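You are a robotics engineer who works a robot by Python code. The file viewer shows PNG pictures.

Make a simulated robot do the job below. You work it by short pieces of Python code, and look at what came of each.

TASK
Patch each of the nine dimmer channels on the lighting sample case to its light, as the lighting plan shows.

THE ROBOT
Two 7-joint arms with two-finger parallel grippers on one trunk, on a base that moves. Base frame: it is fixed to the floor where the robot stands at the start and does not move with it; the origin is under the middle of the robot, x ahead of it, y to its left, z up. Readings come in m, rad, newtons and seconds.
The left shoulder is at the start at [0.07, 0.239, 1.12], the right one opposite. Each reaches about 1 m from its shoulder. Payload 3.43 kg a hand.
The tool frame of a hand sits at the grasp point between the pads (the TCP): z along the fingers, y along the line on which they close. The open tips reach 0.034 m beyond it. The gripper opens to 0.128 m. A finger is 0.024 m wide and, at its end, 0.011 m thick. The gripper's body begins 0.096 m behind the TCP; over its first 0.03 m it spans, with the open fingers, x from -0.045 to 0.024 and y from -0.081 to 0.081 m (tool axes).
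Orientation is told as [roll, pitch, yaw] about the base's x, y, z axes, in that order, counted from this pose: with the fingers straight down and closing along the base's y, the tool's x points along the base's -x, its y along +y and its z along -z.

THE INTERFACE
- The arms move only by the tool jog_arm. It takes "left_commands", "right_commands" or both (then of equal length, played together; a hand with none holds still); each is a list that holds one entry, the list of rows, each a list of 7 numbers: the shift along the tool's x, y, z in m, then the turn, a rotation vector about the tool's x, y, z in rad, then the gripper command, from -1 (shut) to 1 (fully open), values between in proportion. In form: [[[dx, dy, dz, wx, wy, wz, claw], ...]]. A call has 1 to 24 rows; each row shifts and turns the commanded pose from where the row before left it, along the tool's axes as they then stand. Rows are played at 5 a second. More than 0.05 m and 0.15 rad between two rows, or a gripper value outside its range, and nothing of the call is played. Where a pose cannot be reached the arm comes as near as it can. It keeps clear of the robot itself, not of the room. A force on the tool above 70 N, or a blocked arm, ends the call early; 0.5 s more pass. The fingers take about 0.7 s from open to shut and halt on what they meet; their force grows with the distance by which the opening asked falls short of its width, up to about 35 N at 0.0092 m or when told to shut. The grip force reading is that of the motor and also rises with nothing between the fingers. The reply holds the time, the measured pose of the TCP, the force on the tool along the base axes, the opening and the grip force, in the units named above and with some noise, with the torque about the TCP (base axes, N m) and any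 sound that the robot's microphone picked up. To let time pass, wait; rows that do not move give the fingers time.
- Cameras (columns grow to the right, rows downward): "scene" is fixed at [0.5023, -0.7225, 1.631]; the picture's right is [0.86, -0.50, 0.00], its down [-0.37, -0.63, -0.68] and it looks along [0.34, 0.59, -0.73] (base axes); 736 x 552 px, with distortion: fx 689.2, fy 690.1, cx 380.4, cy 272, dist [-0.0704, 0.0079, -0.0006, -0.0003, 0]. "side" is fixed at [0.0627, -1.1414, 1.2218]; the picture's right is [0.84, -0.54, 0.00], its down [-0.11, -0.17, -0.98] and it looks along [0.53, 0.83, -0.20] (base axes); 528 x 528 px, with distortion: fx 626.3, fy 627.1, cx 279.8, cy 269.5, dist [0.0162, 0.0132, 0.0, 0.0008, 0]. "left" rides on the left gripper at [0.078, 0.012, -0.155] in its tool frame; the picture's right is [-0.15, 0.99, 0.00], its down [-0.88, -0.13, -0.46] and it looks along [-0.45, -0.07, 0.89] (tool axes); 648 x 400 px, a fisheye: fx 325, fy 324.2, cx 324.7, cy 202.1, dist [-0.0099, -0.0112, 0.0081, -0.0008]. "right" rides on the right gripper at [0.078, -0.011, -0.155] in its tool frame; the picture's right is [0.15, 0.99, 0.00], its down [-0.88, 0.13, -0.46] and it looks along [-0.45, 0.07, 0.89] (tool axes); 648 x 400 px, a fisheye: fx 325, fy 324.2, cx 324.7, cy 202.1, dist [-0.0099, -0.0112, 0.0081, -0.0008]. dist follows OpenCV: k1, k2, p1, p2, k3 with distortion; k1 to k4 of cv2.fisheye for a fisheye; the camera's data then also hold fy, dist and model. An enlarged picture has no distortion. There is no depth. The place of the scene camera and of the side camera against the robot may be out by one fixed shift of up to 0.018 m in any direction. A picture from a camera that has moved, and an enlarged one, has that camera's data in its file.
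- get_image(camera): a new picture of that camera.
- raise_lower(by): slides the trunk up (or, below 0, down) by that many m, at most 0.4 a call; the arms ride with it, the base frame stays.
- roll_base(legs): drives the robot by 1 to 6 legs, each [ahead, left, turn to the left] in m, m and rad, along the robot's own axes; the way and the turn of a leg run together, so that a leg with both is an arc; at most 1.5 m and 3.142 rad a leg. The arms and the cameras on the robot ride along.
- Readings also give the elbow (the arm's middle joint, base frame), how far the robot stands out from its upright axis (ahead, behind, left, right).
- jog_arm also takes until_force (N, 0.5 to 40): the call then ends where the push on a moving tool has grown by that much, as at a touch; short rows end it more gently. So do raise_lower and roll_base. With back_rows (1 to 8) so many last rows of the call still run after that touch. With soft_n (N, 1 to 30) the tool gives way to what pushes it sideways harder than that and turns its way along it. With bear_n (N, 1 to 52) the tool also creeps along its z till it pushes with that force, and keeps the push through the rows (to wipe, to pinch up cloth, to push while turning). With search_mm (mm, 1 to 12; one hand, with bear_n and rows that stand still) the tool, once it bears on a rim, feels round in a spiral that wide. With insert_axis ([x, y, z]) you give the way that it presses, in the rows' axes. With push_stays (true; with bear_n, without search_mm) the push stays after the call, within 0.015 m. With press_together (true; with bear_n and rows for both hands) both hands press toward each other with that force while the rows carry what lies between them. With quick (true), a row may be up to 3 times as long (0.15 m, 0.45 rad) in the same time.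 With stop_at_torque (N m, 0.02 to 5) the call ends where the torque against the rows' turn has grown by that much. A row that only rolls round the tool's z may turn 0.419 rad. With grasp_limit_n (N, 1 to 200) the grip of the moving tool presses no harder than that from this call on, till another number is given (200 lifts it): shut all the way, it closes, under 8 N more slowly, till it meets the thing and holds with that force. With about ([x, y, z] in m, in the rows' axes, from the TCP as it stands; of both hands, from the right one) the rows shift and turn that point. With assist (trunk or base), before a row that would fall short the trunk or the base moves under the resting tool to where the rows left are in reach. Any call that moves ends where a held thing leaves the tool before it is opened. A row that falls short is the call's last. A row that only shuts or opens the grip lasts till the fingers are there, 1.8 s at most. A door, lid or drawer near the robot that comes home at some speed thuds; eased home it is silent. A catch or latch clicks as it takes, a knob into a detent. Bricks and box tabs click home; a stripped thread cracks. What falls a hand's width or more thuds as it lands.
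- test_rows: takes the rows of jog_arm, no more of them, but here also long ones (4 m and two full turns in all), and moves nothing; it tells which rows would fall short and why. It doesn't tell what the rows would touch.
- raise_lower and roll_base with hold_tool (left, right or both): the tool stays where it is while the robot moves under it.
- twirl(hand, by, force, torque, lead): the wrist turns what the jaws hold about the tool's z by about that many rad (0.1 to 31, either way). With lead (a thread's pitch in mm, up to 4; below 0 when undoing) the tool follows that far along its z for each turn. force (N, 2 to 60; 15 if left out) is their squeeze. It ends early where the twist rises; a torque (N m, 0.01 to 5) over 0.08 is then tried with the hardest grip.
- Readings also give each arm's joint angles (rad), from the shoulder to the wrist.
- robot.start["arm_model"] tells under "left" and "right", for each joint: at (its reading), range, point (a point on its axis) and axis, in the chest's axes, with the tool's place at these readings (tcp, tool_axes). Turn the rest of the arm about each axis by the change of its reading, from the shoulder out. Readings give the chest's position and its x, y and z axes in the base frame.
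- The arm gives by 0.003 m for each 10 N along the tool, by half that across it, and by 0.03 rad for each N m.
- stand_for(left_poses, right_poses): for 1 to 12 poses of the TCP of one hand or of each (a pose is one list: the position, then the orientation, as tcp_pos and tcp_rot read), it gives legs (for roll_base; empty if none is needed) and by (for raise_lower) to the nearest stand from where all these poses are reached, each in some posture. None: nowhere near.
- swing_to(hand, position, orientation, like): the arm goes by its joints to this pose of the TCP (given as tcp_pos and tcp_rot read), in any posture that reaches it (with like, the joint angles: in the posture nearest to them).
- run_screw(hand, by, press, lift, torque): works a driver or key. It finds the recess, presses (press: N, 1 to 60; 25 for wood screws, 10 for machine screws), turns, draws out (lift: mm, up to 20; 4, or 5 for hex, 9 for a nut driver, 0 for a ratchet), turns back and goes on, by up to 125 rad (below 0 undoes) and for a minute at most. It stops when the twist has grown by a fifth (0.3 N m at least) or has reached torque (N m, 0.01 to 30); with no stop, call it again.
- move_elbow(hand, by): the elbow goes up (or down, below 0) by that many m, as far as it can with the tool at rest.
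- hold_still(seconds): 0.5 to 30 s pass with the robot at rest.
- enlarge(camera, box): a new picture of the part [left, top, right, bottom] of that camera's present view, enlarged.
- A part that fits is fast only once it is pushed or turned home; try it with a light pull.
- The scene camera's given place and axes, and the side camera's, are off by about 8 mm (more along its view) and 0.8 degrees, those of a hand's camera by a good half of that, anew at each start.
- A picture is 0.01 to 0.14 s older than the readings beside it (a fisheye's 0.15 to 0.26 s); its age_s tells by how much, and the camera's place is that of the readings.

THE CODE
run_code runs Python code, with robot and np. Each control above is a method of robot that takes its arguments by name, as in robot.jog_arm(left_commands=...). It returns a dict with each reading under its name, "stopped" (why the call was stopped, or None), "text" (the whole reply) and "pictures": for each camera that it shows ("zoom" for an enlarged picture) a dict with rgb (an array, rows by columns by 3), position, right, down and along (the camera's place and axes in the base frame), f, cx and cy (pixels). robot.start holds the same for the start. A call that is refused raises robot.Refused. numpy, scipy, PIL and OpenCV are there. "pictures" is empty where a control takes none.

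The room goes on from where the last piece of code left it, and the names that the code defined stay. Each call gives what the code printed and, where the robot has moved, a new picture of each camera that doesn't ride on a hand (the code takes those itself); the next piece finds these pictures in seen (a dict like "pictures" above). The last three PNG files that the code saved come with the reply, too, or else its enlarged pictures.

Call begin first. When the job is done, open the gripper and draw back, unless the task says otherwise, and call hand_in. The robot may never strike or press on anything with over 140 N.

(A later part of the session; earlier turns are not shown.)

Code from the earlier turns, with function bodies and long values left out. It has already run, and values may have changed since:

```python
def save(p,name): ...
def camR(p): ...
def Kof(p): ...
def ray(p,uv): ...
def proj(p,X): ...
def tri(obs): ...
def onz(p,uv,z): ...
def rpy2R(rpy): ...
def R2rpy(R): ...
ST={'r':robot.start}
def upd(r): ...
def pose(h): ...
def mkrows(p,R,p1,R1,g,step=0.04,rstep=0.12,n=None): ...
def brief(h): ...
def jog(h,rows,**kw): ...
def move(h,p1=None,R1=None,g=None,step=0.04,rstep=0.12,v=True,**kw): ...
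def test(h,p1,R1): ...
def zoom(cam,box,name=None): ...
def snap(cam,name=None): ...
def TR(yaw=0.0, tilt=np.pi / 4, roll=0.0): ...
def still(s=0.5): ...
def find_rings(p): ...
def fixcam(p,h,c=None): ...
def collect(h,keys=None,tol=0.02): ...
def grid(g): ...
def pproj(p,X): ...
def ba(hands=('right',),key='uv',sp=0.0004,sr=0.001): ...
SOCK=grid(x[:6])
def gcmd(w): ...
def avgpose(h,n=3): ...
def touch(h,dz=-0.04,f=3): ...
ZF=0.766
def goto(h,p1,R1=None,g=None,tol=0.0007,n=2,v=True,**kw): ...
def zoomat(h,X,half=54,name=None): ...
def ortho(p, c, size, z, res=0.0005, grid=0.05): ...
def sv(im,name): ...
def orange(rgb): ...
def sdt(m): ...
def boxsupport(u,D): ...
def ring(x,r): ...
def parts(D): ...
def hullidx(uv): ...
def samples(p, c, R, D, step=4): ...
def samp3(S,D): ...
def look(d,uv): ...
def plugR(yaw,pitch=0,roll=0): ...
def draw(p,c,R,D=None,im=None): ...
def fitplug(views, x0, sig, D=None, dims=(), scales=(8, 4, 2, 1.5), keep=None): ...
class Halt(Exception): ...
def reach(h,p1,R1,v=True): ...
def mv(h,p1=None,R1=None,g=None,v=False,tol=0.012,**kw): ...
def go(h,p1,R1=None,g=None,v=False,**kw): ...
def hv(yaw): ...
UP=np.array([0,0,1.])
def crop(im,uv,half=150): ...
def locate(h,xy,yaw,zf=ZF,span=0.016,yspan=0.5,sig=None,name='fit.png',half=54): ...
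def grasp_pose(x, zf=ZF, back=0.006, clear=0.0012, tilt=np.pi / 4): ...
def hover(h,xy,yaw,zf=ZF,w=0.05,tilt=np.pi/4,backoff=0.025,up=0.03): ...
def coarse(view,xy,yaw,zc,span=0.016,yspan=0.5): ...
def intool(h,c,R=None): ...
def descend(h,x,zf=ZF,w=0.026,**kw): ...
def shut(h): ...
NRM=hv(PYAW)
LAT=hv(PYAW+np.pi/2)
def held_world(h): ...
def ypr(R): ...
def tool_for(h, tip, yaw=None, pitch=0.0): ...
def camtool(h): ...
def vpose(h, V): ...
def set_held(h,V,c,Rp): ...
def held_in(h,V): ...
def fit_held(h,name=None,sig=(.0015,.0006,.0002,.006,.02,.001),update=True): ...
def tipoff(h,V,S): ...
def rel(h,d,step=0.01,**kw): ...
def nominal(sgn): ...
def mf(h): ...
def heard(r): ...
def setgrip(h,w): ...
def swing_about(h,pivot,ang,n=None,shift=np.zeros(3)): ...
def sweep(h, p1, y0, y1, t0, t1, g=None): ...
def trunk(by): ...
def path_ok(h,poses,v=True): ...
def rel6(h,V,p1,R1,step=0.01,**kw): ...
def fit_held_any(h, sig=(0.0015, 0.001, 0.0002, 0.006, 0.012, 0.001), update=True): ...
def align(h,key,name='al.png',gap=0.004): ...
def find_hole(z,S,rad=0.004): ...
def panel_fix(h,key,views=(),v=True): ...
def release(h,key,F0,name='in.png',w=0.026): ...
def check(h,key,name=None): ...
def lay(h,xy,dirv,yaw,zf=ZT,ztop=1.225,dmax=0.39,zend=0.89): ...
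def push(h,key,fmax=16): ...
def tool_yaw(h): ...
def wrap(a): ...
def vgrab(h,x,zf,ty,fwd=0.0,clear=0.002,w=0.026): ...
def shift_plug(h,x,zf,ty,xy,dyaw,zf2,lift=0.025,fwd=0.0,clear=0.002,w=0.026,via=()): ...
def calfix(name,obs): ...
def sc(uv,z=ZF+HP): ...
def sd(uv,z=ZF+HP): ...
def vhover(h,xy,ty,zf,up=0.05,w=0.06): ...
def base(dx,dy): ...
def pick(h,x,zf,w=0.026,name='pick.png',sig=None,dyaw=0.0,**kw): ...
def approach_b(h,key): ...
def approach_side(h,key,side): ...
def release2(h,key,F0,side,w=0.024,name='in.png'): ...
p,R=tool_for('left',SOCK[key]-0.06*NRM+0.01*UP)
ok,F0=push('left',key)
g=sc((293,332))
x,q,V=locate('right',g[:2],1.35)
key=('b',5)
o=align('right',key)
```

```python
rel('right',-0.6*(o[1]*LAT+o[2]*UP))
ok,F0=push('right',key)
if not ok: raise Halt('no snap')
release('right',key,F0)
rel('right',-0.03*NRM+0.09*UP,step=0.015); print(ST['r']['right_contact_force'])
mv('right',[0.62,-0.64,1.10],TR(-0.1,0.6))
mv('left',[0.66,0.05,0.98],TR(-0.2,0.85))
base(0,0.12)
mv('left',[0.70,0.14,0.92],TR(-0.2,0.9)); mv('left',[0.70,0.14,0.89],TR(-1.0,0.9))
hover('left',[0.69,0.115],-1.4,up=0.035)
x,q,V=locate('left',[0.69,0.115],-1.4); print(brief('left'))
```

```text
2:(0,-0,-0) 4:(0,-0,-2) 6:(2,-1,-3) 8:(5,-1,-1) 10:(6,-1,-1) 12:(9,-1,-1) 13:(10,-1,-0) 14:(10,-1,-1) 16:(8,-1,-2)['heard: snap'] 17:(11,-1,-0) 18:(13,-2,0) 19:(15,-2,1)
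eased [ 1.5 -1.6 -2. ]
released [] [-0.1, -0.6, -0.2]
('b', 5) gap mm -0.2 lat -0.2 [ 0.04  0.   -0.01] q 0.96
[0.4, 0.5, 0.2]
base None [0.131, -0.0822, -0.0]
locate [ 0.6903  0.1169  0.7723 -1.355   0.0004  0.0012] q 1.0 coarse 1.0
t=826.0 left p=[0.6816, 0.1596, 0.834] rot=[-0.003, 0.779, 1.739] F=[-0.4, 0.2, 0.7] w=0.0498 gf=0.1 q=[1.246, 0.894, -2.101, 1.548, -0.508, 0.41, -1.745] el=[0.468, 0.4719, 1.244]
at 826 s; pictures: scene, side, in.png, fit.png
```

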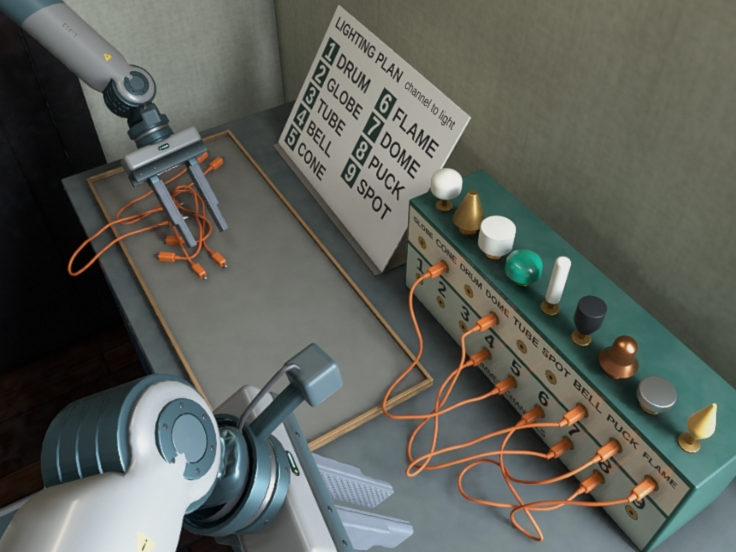

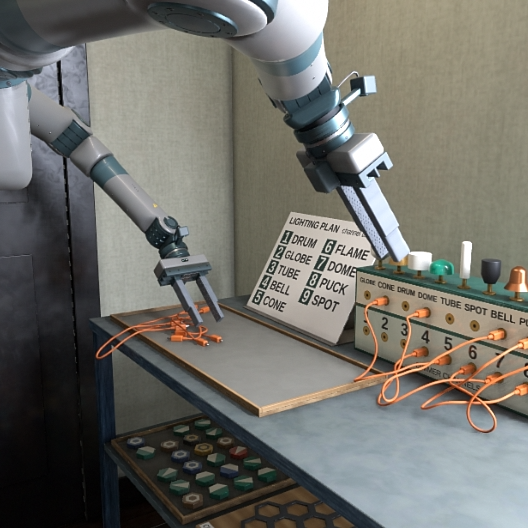

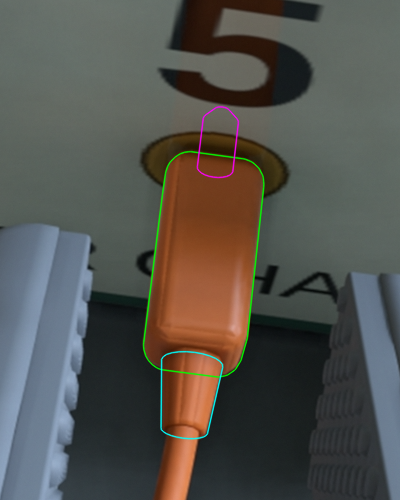

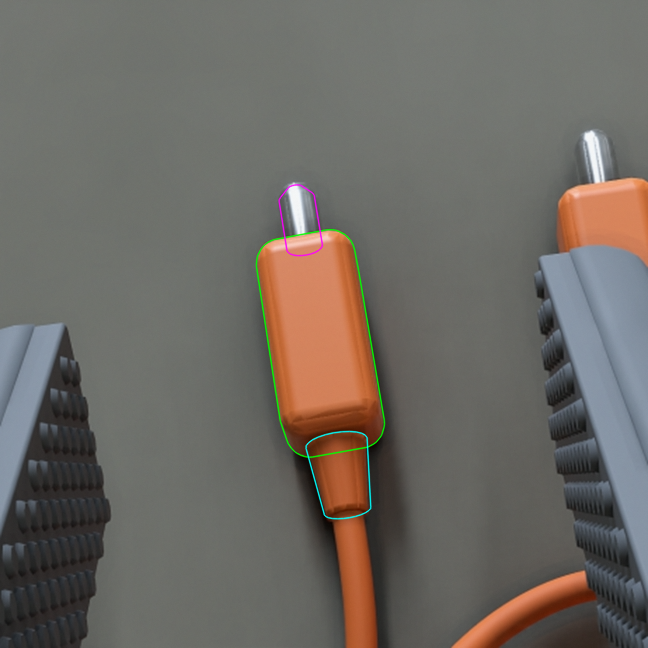

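```python
pick('left',x,ZF)
rel('left',0.003*UP)
z=pose('left')[0][2]
mv('left',[0.75,0.155,z],TR(-1.2),step=0.012)
mv('left',[0.79,0.21,z+0.008],TR(-0.85),step=0.012,rstep=0.08)
mv('left',[0.80,0.27,z+0.03],TR(-0.5),step=0.012,rstep=0.08); still()
zoom('scene',[100,130,300,300],'a.png'); zoom('side',[130,270,250,390],'b.png'); print(brief('left'))
```

```text
locate [ 0.6898  0.1166  0.7723 -1.3566  0.0002 -0.0075] q 1.0 coarse 1.0
locate [ 0.6888  0.1149  0.7723 -1.356   0.0001 -0.0045] q 0.99 coarse 1.0
in tool [-0.0045 -0.0001  0.0352] F [-0.4, -0.7, 0.5]
shut w 0.0119 gf 34.4 F [1.3, 0.3, 0.8]
held shift [ 0.1  0.3 -0. ] mm [ 0.006  0.001 -0.   ] q 0.99
t=837.2 left p=[0.8004, 0.2687, 0.8324] rot=[0.003, 0.785, 2.649] F=[-0.1, 0.3, 0.8] w=0.0119 gf=34.9 q=[1.25, 0.916, -2.119, 1.513, -0.236, -0.176, -1.374] el=[0.4594, 0.4823, 1.2457]
at 837 s; pictures: scene, side, pick.png, a.png, b.png
```

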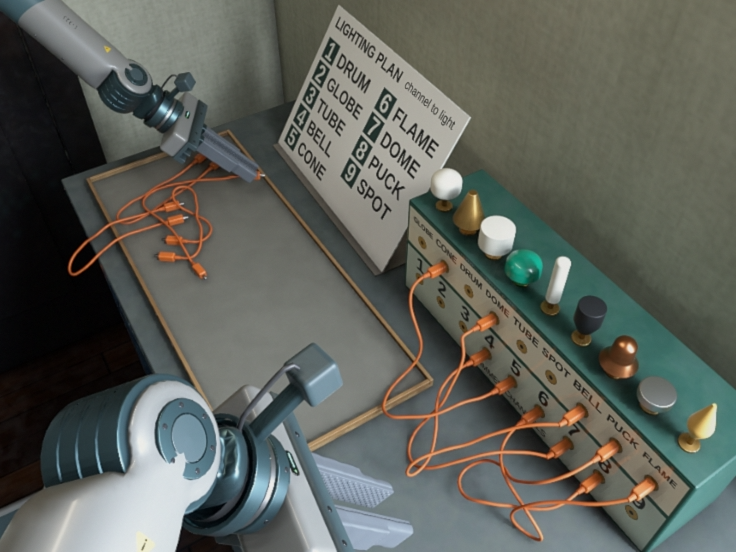

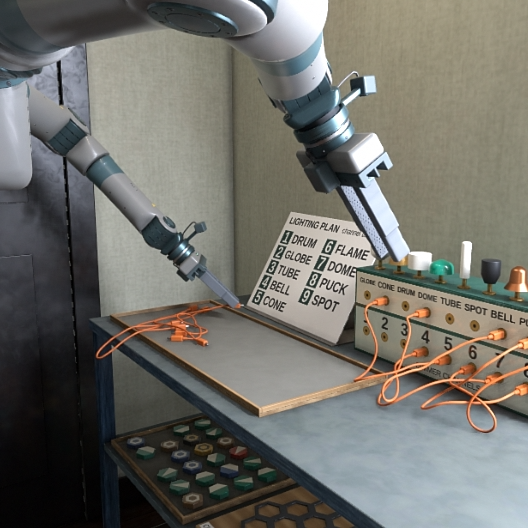

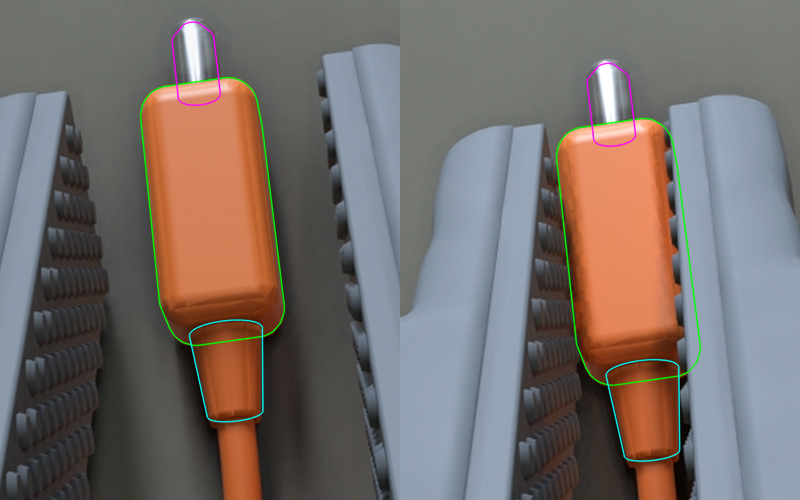

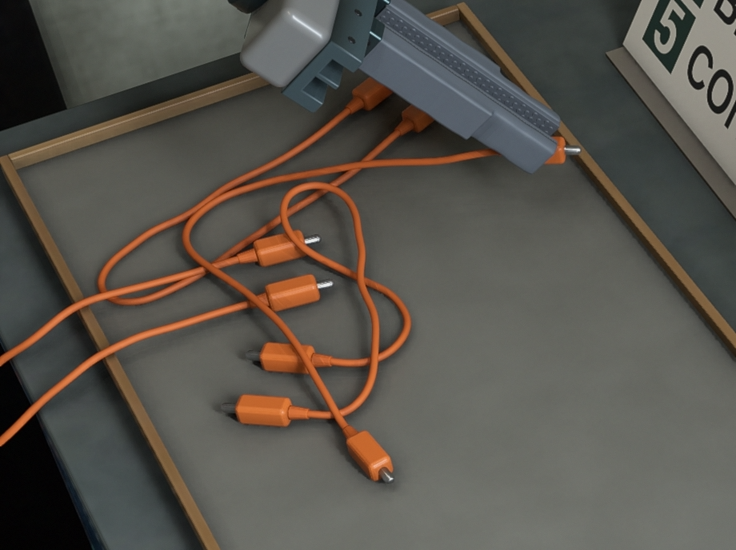

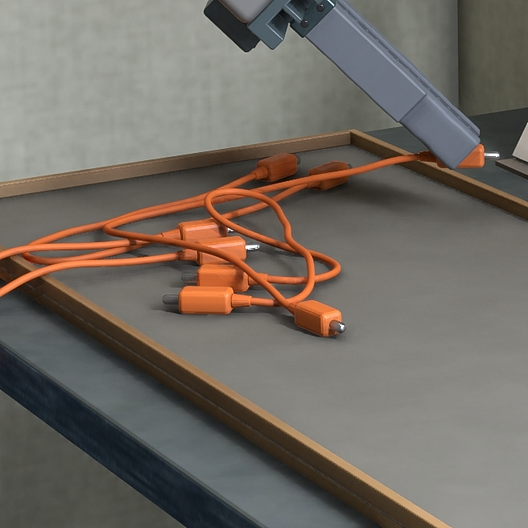

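```python
mv('left',[0.77,0.25,1.0],TR(-0.5),step=0.02)
mv('left',[0.74,0.13,1.13],TR(-0.5),step=0.02)
zoom('side',[110,170,350,410],'a.png')
mv('left',[0.76,-0.02,1.13],TR(-0.7),step=0.02); print(brief('left'))
mv('left',[0.75,-0.18,1.02],TR(-0.9),step=0.02); print(brief('left'))
base(0,-0.14)
mv('left',[0.70,-0.42,0.94],TR(-1.0),step=0.02); still(); print(brief('left'))
zoom('side',[160,260,400,500],'b.png')
```

```text
t=844.5 left p=[0.7615, -0.0213, 1.1287] rot=[-0.006, 0.779, 2.444] F=[-0.5, 0.6, -1.1] w=0.0118 gf=35.1 q=[1.833, 0.628, -2.087, 2.11, 0.75, -0.7, -1.89] el=[0.5518, 0.3858, 1.4341]
t=847.2 left p=[0.7485, -0.1793, 1.0216] rot=[-0.006, 0.793, 2.239] F=[0.1, -0.1, 0.1] w=0.0118 gf=34.8 q=[1.571, 0.295, -2.042, 1.862, 0.56, -0.651, -1.864] el=[0.6156, 0.2542, 1.3411]
base None [0.131, -0.2224, -0.001]
t=852.0 left p=[0.6989, -0.4211, 0.9406] rot=[-0.001, 0.787, 2.139] F=[0.0, -0.3, -0.3] w=0.0118 gf=35.2 q=[1.389, 0.079, -2.046, 1.695, 0.445, -0.663, -1.85] el=[0.62, 0.0229, 1.2653]
at 852 s; pictures: scene, side, a.png, b.png
```

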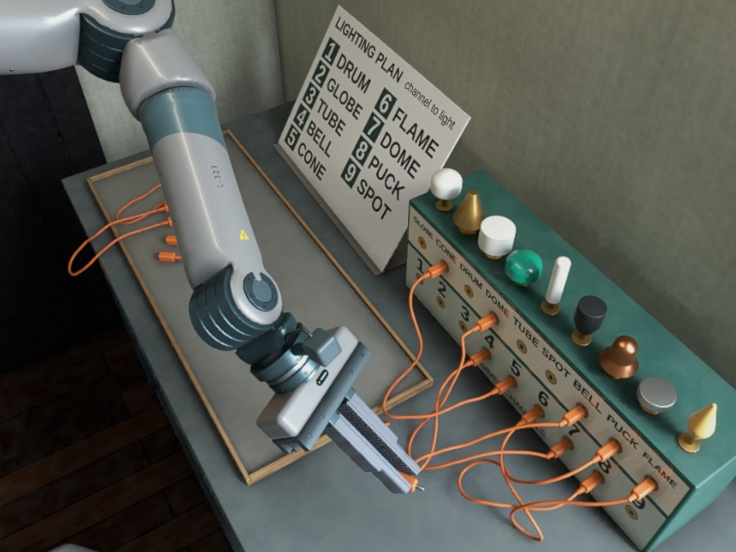

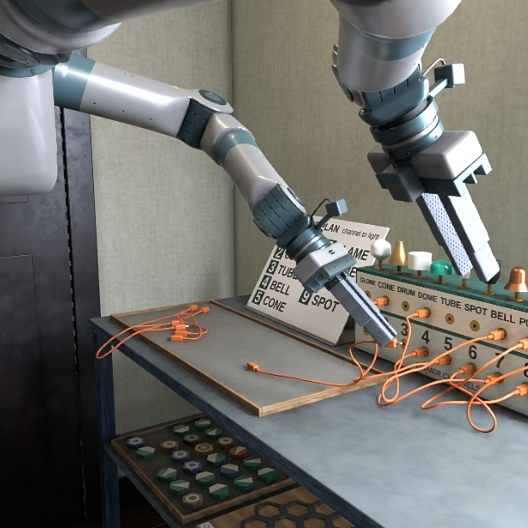

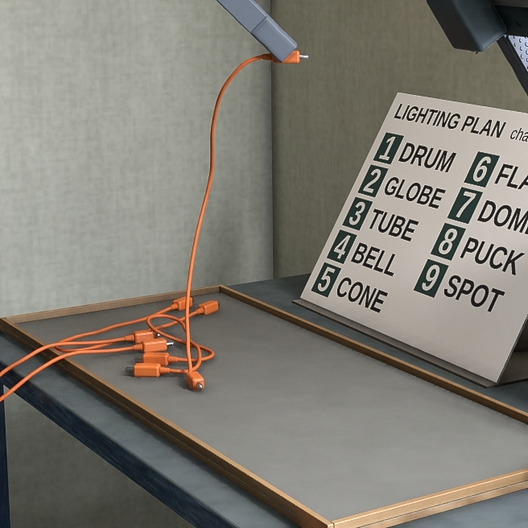

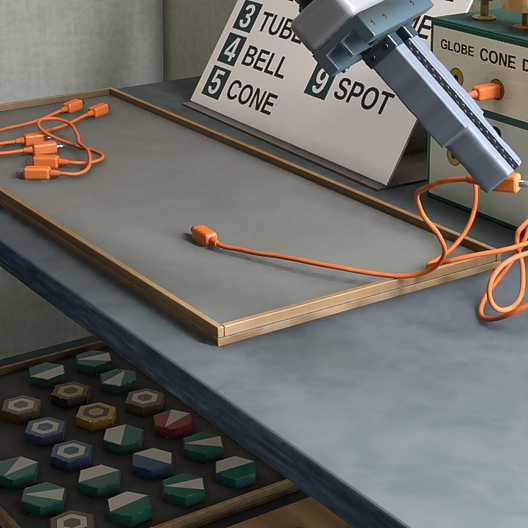

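```python
mv('right',[0.62,-0.78,1.14],TR(-0.3,0.6))
mv('left',[0.72,-0.55,0.92],TR(-1.0),step=0.02); still(); print(brief('left'))
zoom('side',[200,280,440,520],'b.png')
key=('t',6)
mv('left',[0.78,-0.46,0.96],TR(-0.5),step=0.025)
p,R=tool_for('left',SOCK[key]-0.05*NRM+0.02*UP); mv('left',p,R,step=0.02,rstep=0.1)
o=align('left',key); print(brief('left'))
snap('left','l.png')
```

```text
t=856.7 left p=[0.7208, -0.5499, 0.9192] rot=[0.001, 0.786, 2.141] F=[0.0, 0.6, 0.2] w=0.0118 gf=35.5 q=[1.358, -0.236, -2.08, 1.269, 0.641, -0.536, -1.937] el=[0.5928, -0.1071, 1.253]
held shift [ 0.1 -0.1  0.1] mm [-0.001 -0.001  0.   ] q 0.73
panel t5 t6 shift mm [ 0.3  0.  -0.2] rms 0.18
tip [-14.7  -0.7   0.8]
held shift [ 0.1 -0.1  0.1] mm [-0. -0.  0.] q 0.72
panel t5 t6 shift mm [-0.1 -1.1 -0.2] rms 0.37
tip [-3.2 -1.  -0.5]
held shift [ 0.1 -0.1  0.1] mm [ 0.    -0.001  0.   ] q 0.75
panel t5 t6 shift mm [ 0.5 -0.4 -0.9] rms 0.47
tip [-4.  -0.2  0.5]
t=865.0 left p=[0.8995, -0.4092, 0.9248] rot=[0.011, 0.785, -3.102] F=[0.4, 0.1, -0.1] w=0.0118 gf=34.9 q=[1.246, -0.288, -1.876, 0.819, 0.616, -1.052, -1.548] el=[0.5748, -0.1337, 1.2162]
at 865 s; pictures: scene, side, b.png, al.png, l.png
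```

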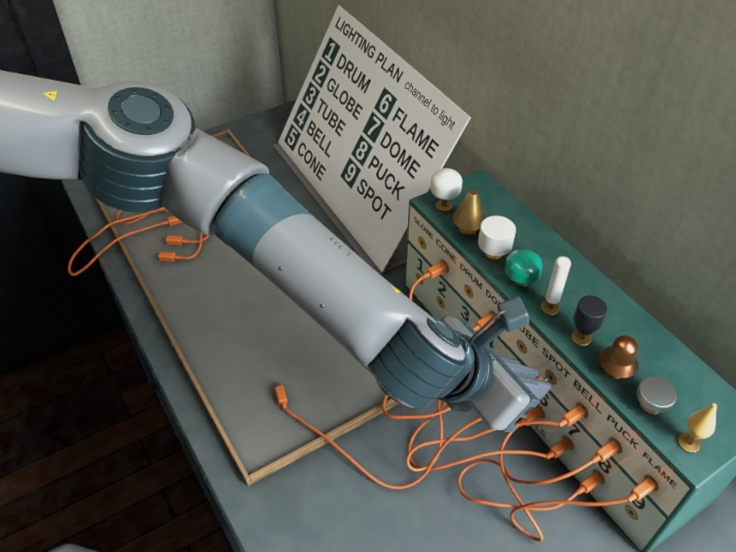

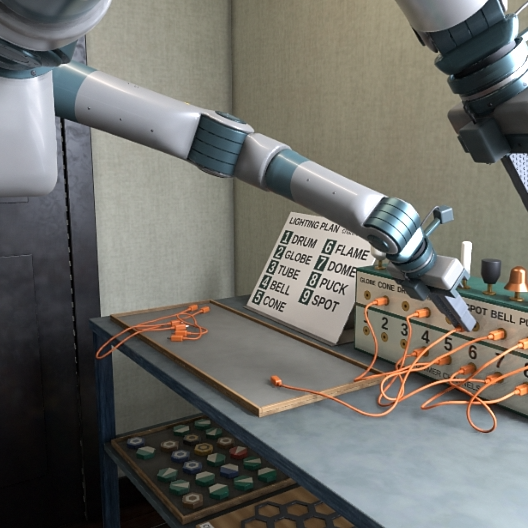

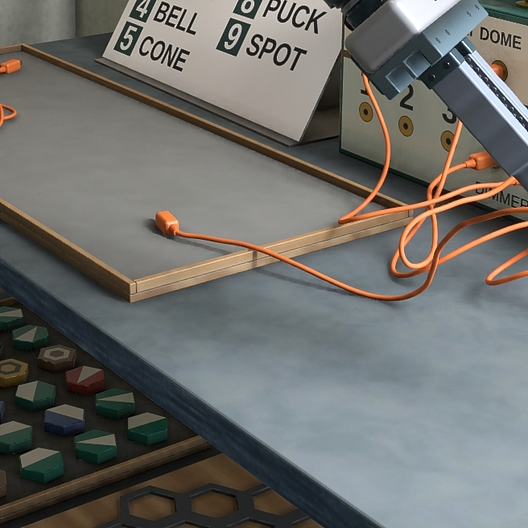

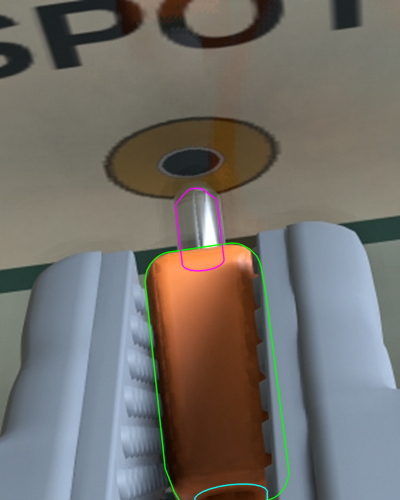

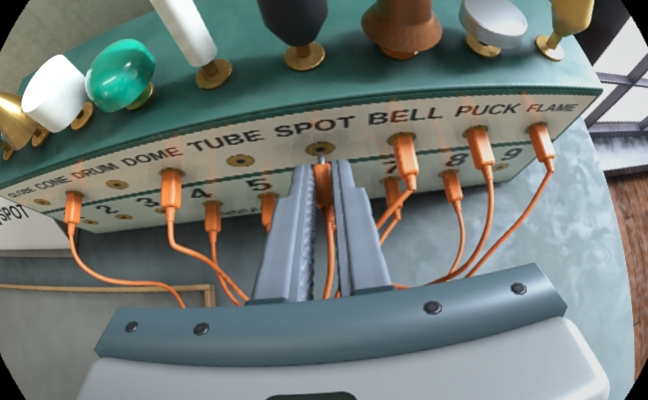

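```python
ok,F0=push('left',key)
if not ok: raise Halt('no snap')
release('left',key,F0)
rel('left',-0.05*NRM+0.06*UP,step=0.015)
mv('left',[0.68,0.10,1.02],TR(-0.2,0.7))
g=sc((282,396))
mv('right',[0.66,-0.45,0.98],TR(0.4))
mv('right',[0.66,-0.28,0.92],TR(1.1))
hover('right',g[:2],1.3)
x,q,V=locate('right',g[:2],1.3); print(brief('right'))
```

```text
2:(0,0,-1) 4:(-0,-0,-0) 6:(-0,0,0) 8:(2,1,-2) 10:(8,2,-1) 12:(5,1,-4) 14:(7,1,-3) 16:(10,2,-1) 17:(7,2,-3)['heard: snap'] 19:(8,2,-3) 20:(11,4,-1) 22:(14,4,-1)
eased [ 0.2 -0.1  1.3]
released [] [0.0, -0.3, -1.0]
('t', 6) gap mm 0.2 lat -0.4 [ 0.04 -0.   -0.03] q 0.7
locate [ 0.6675 -0.1823  0.7723  1.3869 -0.0009  0.0109] q 1.0 coarse 0.99
t=899.1 right p=[0.6548, -0.2314, 0.8284] rot=[-0.005, 0.783, -1.845] F=[0.8, -0.5, -0.2] w=0.0497 gf=0.1 q=[1.159, 0.553, -2.033, 1.742, 0.63, -0.253, -2.655] el=[0.544, -0.6632, 1.1922]
at 899 s; pictures: scene, side, in.png, fit.png
```

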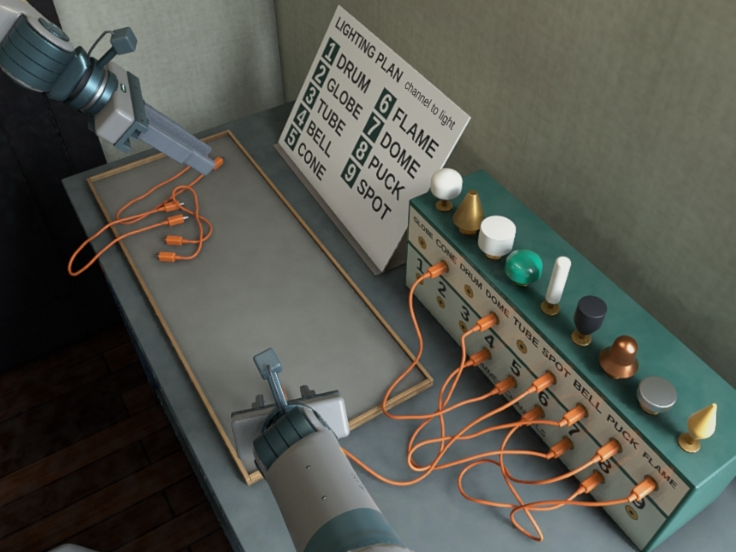

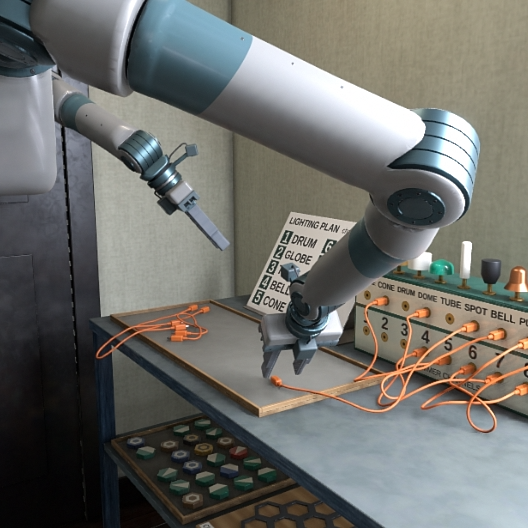

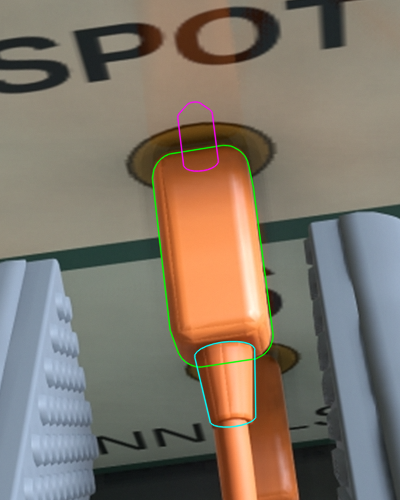

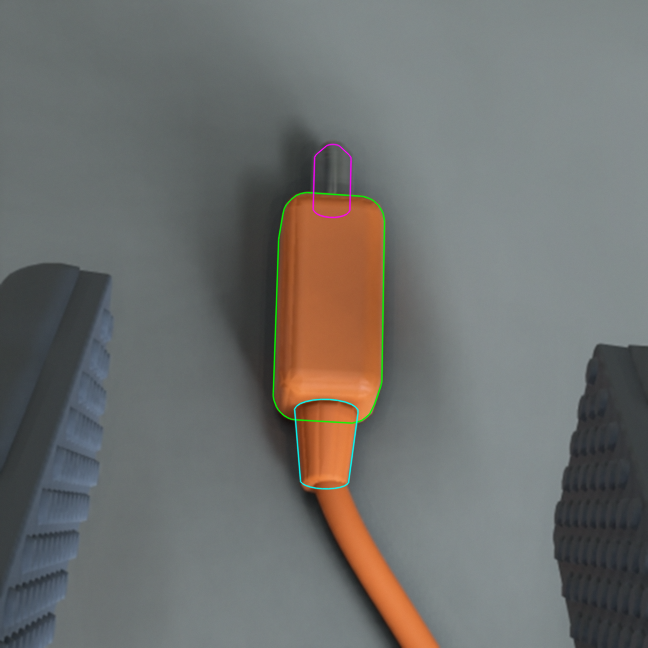

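```python
pick('right',x,ZF)
rel('right',0.06*UP,step=0.02)
mv('right',[0.70,-0.36,0.94],TR(0.6),rstep=0.1,step=0.025)
key=('b',9)
mv('right',[0.76,-0.56,0.95],TR(0.05),rstep=0.1,step=0.025)
approach_side('right',key,-0.04)
o=align('right',key); print(brief('right'))
snap('right','r.png')
```

```text
locate [ 0.6671 -0.1823  0.7723  1.3855 -0.0004  0.0149] q 1.0 coarse 1.0
locate [ 0.6672 -0.1837  0.7723  1.3853 -0.0004  0.0091] q 1.0 coarse 1.0
in tool [-0.0034  0.0001  0.0347] F [0.7, 0.6, -0.2]
shut w 0.0116 gf 35.1 F [0.0, -0.1, -0.3]
held shift [ 0.3 -0.1  0.1] mm [ 0.002 -0.002 -0.   ] q 1.0
F [ 0.36  0.5  -0.48]
held shift [ 0.2 -0.  -0.1] mm [-0.002  0.001  0.   ] q 0.68
panel  shift mm [0. 0. 0.] rms 0.0
tip [-16.1  -2.3  -1.3]
held shift [ 0.1 -0.  -0.1] mm [-0.001  0.001  0.   ] q 0.74
panel  shift mm [0. 0. 0.] rms 0.0
tip [-3.6 -0.2  0.4]
t=922.1 right p=[0.9061, -0.579, 0.8445] rot=[-0.001, 0.782, -3.108] F=[-0.7, 0.7, -0.2] w=0.0116 gf=35.5 q=[0.983, 0.764, -1.529, 1.319, 0.424, -0.579, -1.979] el=[0.4748, -0.7347, 1.1725]
at 922 s; pictures: scene, side, pick.png, al.png, r.png
```

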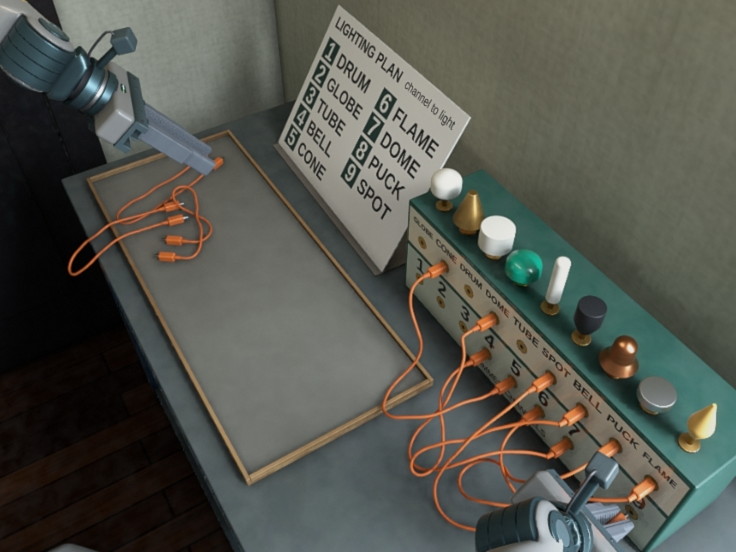

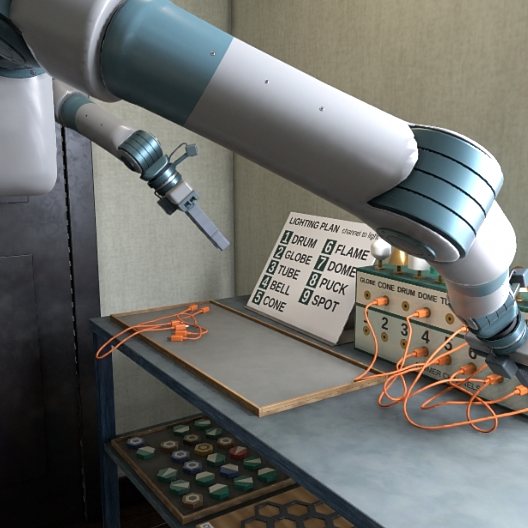

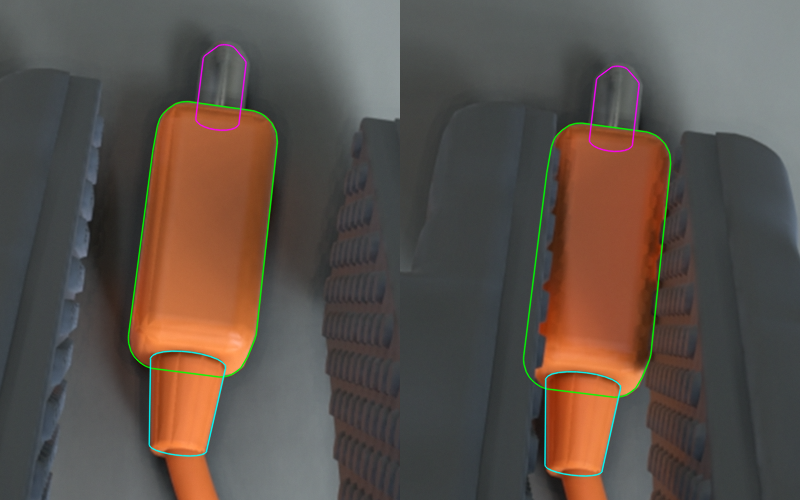

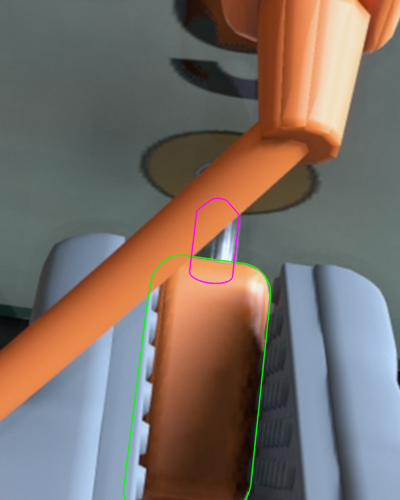

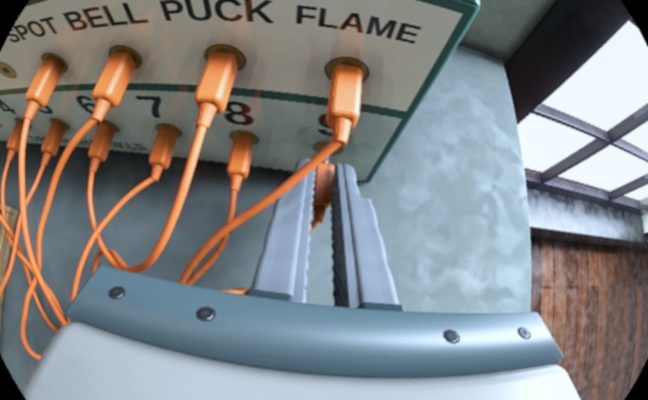

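```python
ok,F0=push('right',key)
if not ok: raise Halt('no snap')
release2('right',key,F0,-0.04)
snap('right','r.png')
rel('right',-0.03*NRM+0.10*UP-0.01*LAT,step=0.015); print(ST['r']['right_contact_force'])
mv('right',[0.64,-0.66,1.08],TR(-0.1,0.6))
```

```text
2:(0,-0,1) 4:(0,0,0) 6:(2,-1,-1) 8:(4,-2,-1) 10:(6,-2,-2) 12:(8,-3,0) 13:(11,-2,1) 14:(8,-2,1)['heard: snap'] 16:(8,-2,1) 18:(10,-2,1) 19:(13,-2,2) 20:(15,-2,2)
eased [-0.5 -0.8 -2.2]
released [] [0.6, -0.1, 0.2]
('b', 9) gap mm 0.3 lat -1.2 [ 0.03 -0.    0.02] q 0.75
[0.0, 0.7, 0.2]
at 947 s; pictures: scene, side, in.png, r.png
```

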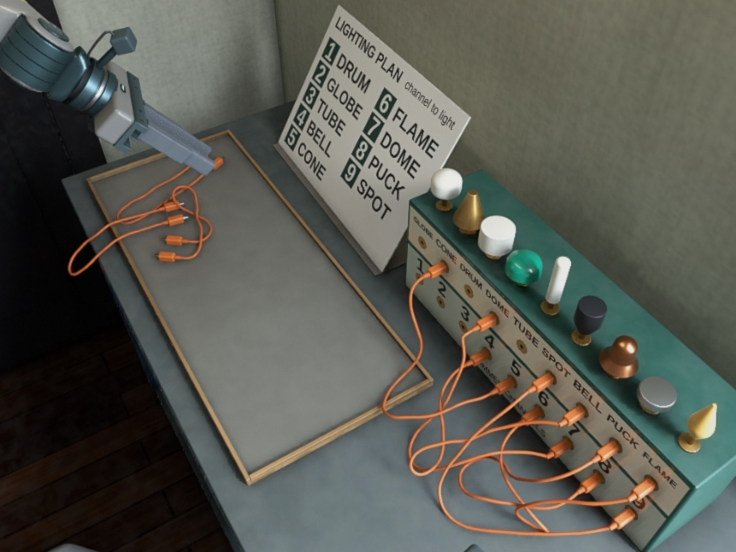

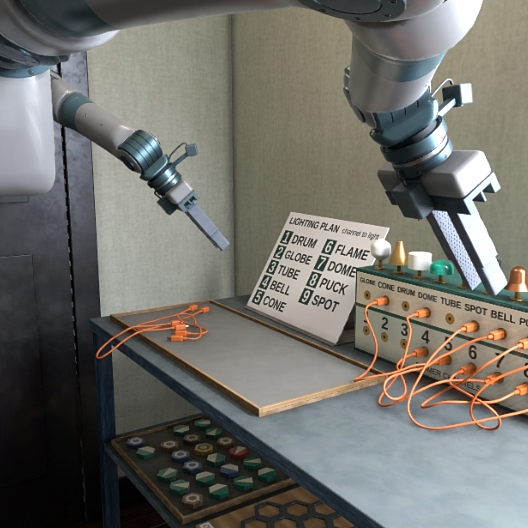

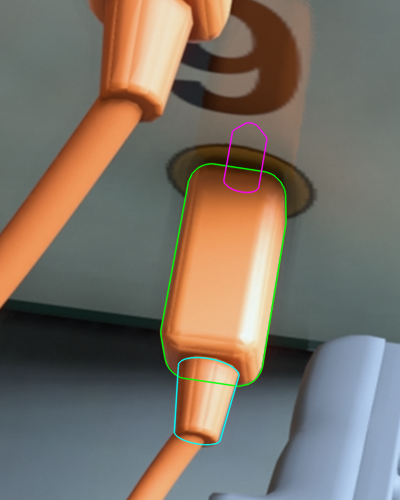

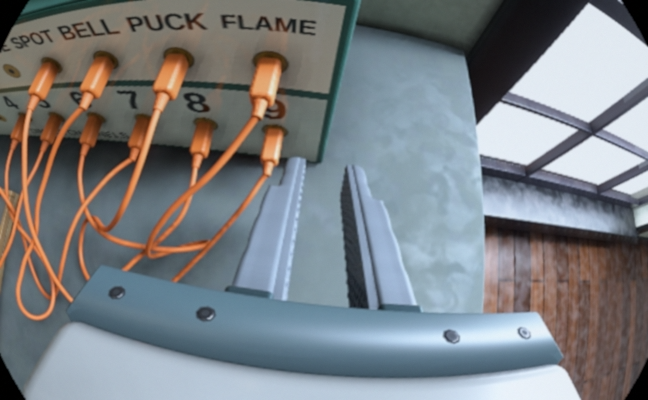

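```python
base(0,0.06)
mv('left',[0.64,0.14,0.94],TR(0.0,0.2))
sweep('left',[0.62,0.165,0.90],0.0,2.45,0.2,0.0)
vhover('left',[0.615,0.165],2.45,ZF)
x,q,V=locate('left',[0.615,0.165],2.45); print(brief('left'))
```

```text
base None [0.1296, -0.166, 0.001]
locate [ 0.615   0.1663  0.7723  2.5147 -0.0004 -0.0109] q 0.95 coarse 1.0
t=957.8 left p=[0.6229, 0.1573, 0.8506] rot=[-0.003, -0.001, -0.693] F=[-0.1, -0.3, -0.3] w=0.0597 gf=0.1 q=[1.218, 0.939, -1.864, 1.89, 1.152, -1.105, 0.386] el=[0.4562, 0.4024, 1.2485]
at 958 s; pictures: scene, side, fit.png
```

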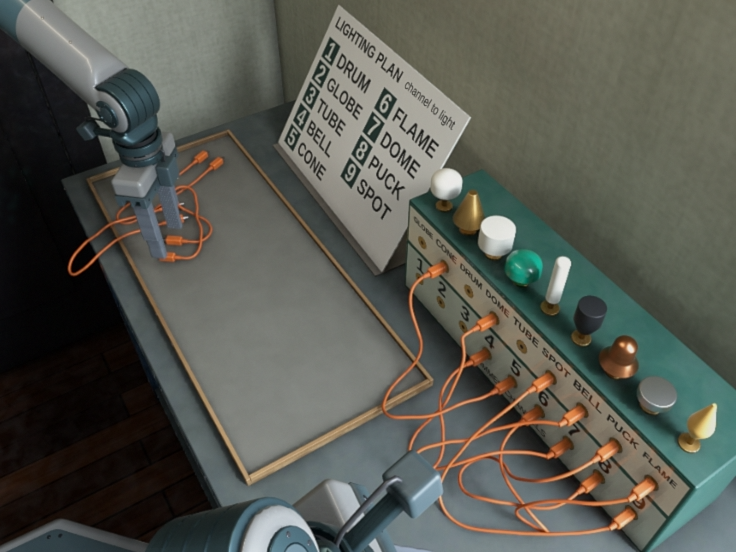

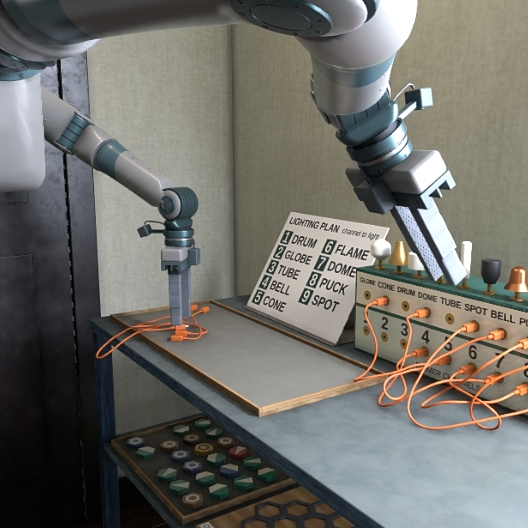

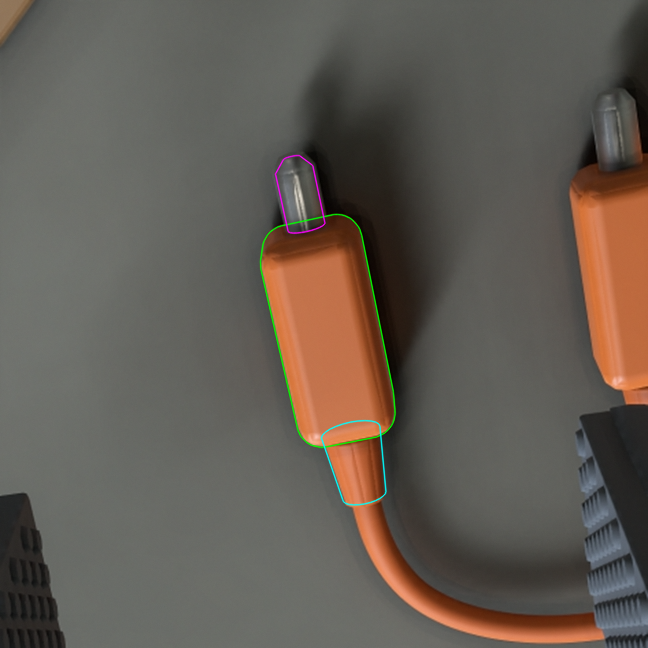

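```python
pg,Rg=grasp_pose(x,ZF)
print(pg)
ok=path_ok('left',[(pg+[0.02,-0.015,0.07],Rg),(pg,Rg),(pg+[0.03,0,0.15],TR(2.3)),([0.72,0.17,1.08],TR(1.2)),([0.74,0.1,1.12],TR(0.0)),([0.72,-0.2,1.0],TR(-1.0))])
if ok:
    hover('left',x[:2],x[3]); x,q,V=locate('left',x[:2],x[3]); print(brief('left'))
```

```text
[0.6325 0.1537 0.7997]
every row is in reach
locate [ 0.615   0.1677  0.7723  2.5143 -0.0003 -0.0186] q 0.99 coarse 0.99
t=961.2 left p=[0.6534, 0.1386, 0.8302] rot=[0.002, 0.789, -0.626] F=[-0.4, -0.2, 0.2] w=0.0497 gf=0.0 q=[1.22, 0.394, -1.988, 1.11, 1.621, -1.714, 0.15] el=[0.5735, 0.2136, 1.1992]
at 961 s; pictures: scene, side, fit.png
```

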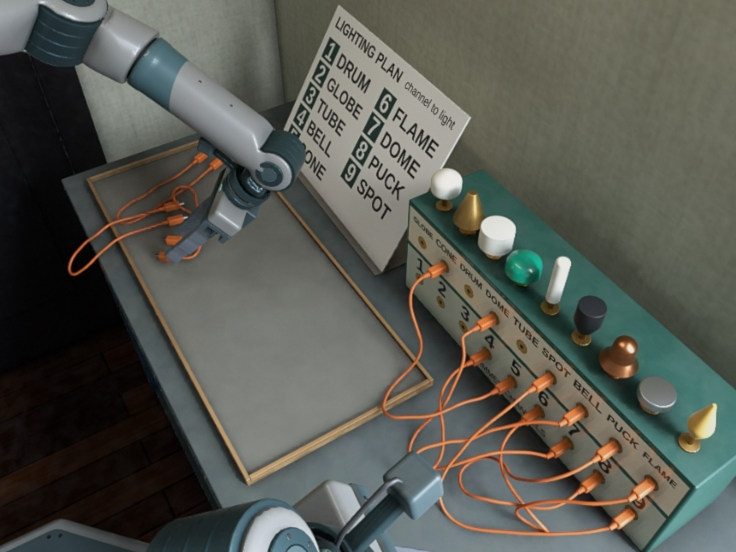

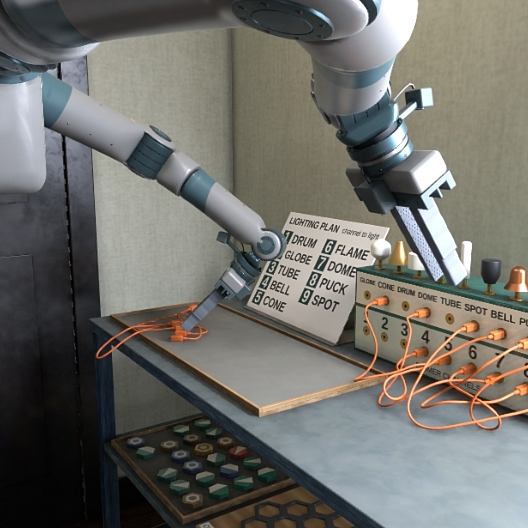

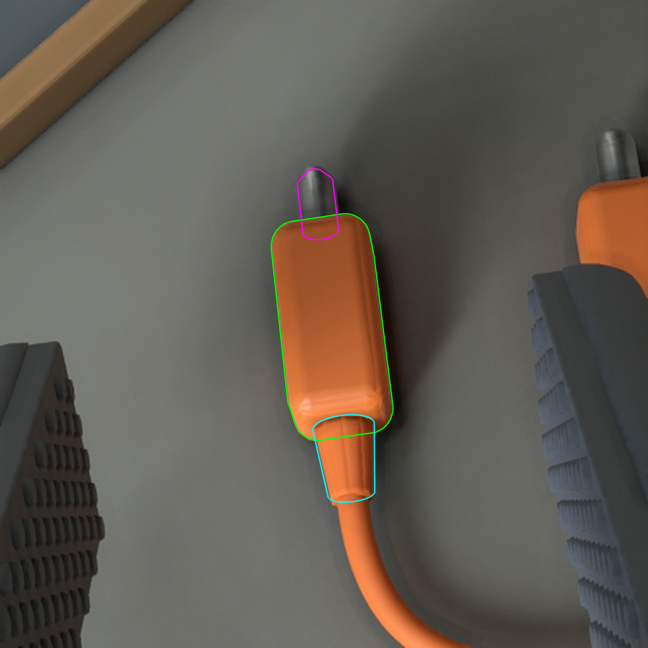

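```python
pick('left',x,ZF)
rel('left',0.06*UP,step=0.02)
mv('left',[0.66,0.16,0.98],TR(2.2),step=0.02)
mv('left',[0.69,0.15,1.09],TR(1.3),step=0.02)
zoom('side',[110,190,350,430],'a.png')
mv('left',[0.74,0.06,1.12],TR(0.3),step=0.02); print(brief('left'))
mv('left',[0.74,-0.10,1.06],TR(-0.5),step=0.02); print(brief('left'))
mv('left',[0.70,-0.27,0.96],TR(-0.9),step=0.02); print(brief('left'))
mv('left',[0.66,-0.38,0.92],TR(-1.0),step=0.02); still(); print(brief('left'))
zoom('side',[140,260,380,500],'b.png')
```

```text
locate [ 0.6157  0.1673  0.7723  2.5137 -0.0003 -0.02  ] q 0.99 coarse 0.99
locate [ 0.6149  0.1673  0.7723  2.5147 -0.0003 -0.0163] q 1.0 coarse 0.96
in tool [-0.0044  0.0009  0.0334] F [0.0, -0.3, 0.1]
shut w 0.0117 gf 34.5 F [-0.3, -0.3, -0.2]
held shift [ 0.1  0.2 -0. ] mm [ 0.007 -0.001 -0.   ] q 0.99
t=975.5 left p=[0.739, 0.0588, 1.1204] rot=[0.003, 0.797, -2.846] F=[0.2, 0.3, -0.2] w=0.0117 gf=34.9 q=[1.878, 0.637, -2.182, 2.283, 0.723, -1.438, -1.018] el=[0.5471, 0.3062, 1.4456]
t=977.7 left p=[0.7402, -0.0991, 1.0601] rot=[0.003, 0.776, 2.645] F=[0.3, -0.3, -0.4] w=0.0117 gf=35.2 q=[1.772, 0.52, -2.222, 2.169, 0.44, -0.895, -1.424] el=[0.5789, 0.2688, 1.4124]
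t=980.5 left p=[0.699, -0.2716, 0.961] rot=[0.003, 0.79, 2.25] F=[0.0, -0.3, -1.3] w=0.0117 gf=35.2 q=[1.55, 0.199, -2.21, 1.913, 0.274, -0.712, -1.513] el=[0.6225, 0.1341, 1.3229]
t=983.2 left p=[0.6606, -0.3792, 0.9196] rot=[-0.002, 0.786, 2.135] F=[0.5, 0.6, 0.0] w=0.0117 gf=34.9 q=[1.456, -0.037, -2.206, 1.728, 0.29, -0.686, -1.538] el=[0.6204, 0.0355, 1.2833]
at 983 s; pictures: scene, side, pick.png, a.png, b.png
```

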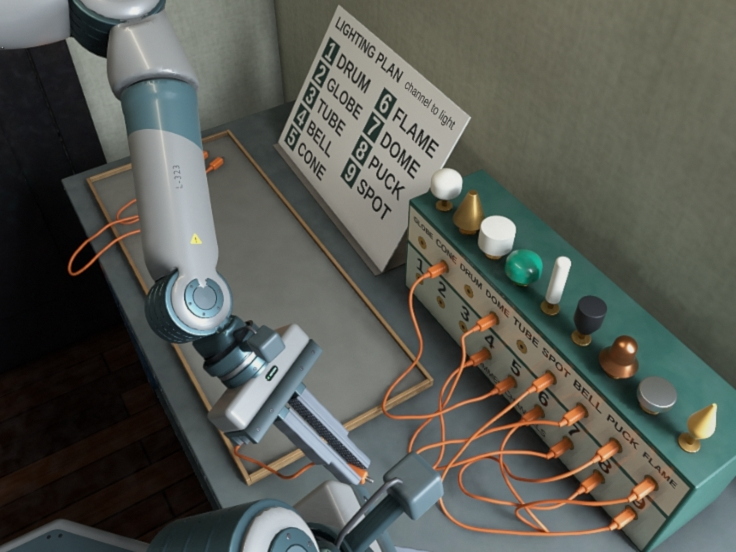

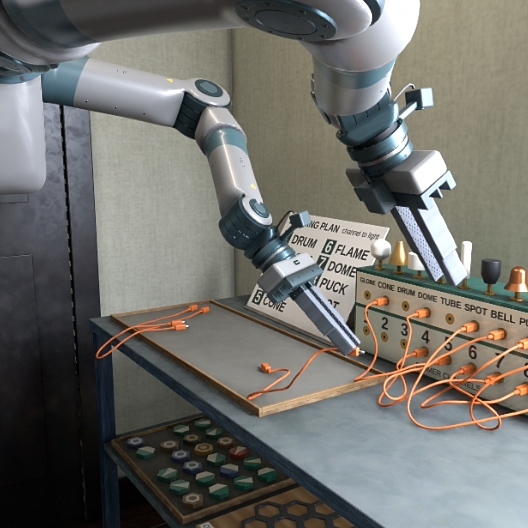

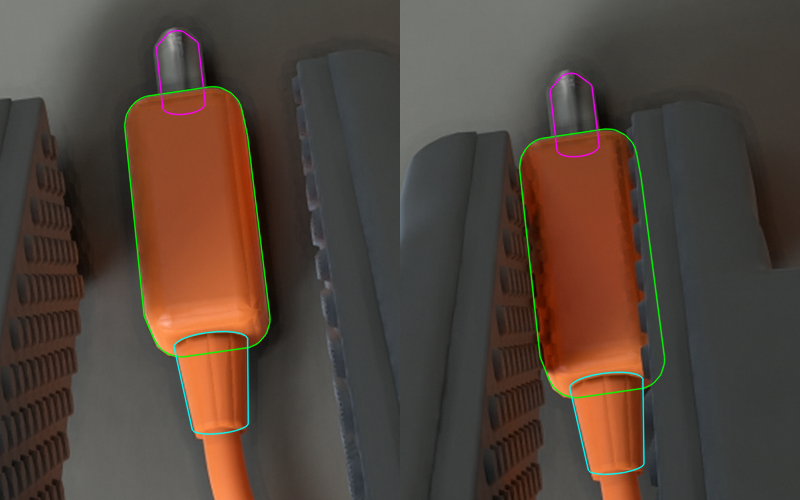

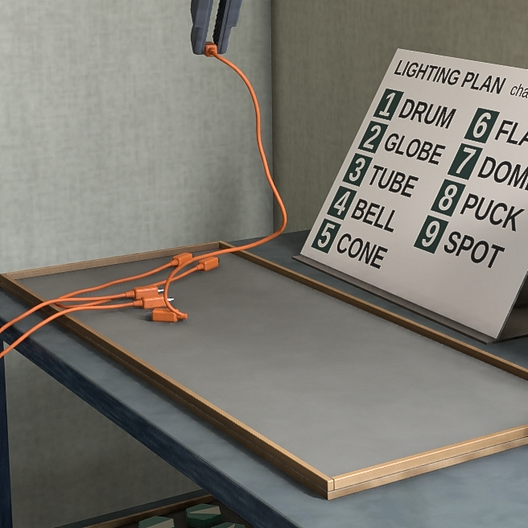

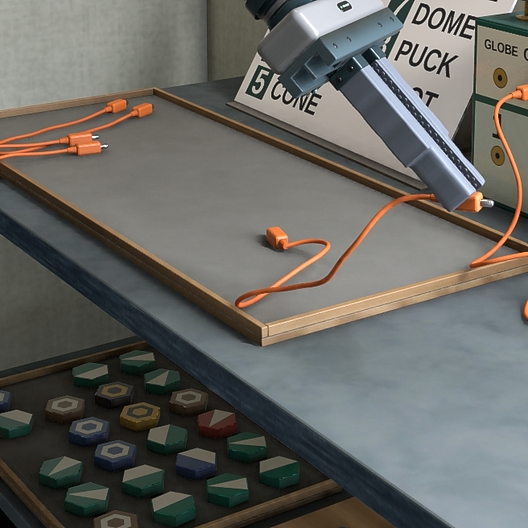

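```python
key=('b',3)
mv('left',[0.72,-0.29,0.95],TR(-0.5),step=0.025)
mv('left',[0.81,-0.24,0.95],TR(0.0),step=0.025)
approach_side('left',key,0.0)
o=align('left',key); print(brief('left'))
snap('left','l.png')
```

```text
F [-0.45  0.45 -0.17]
held shift [-0.1 -0.  -0.1] mm [-0.002  0.001 -0.   ] q 0.99
panel b1 b2 b3 t3 shift mm [ 0.3 -0.2 -0.2] rms 0.35
tip [-14.   -0.6  -0.2]
held shift [-0.1  0.  -0.1] mm [-0.001  0.001 -0.   ] q 0.97
panel b1 b2 b3 t3 shift mm [1.4 0.4 0.8] rms 0.47
tip [-4.1  0.3  0.6]
t=996.4 left p=[0.8966, -0.2387, 0.8425] rot=[-0.002, 0.786, -3.11] F=[-0.7, -0.8, 0.6] w=0.0117 gf=35.1 q=[1.23, -0.096, -2.086, 0.998, 0.548, -0.946, -1.332] el=[0.5921, 0.0064, 1.1959]
at 996 s; pictures: scene, side, al.png, l.png
```

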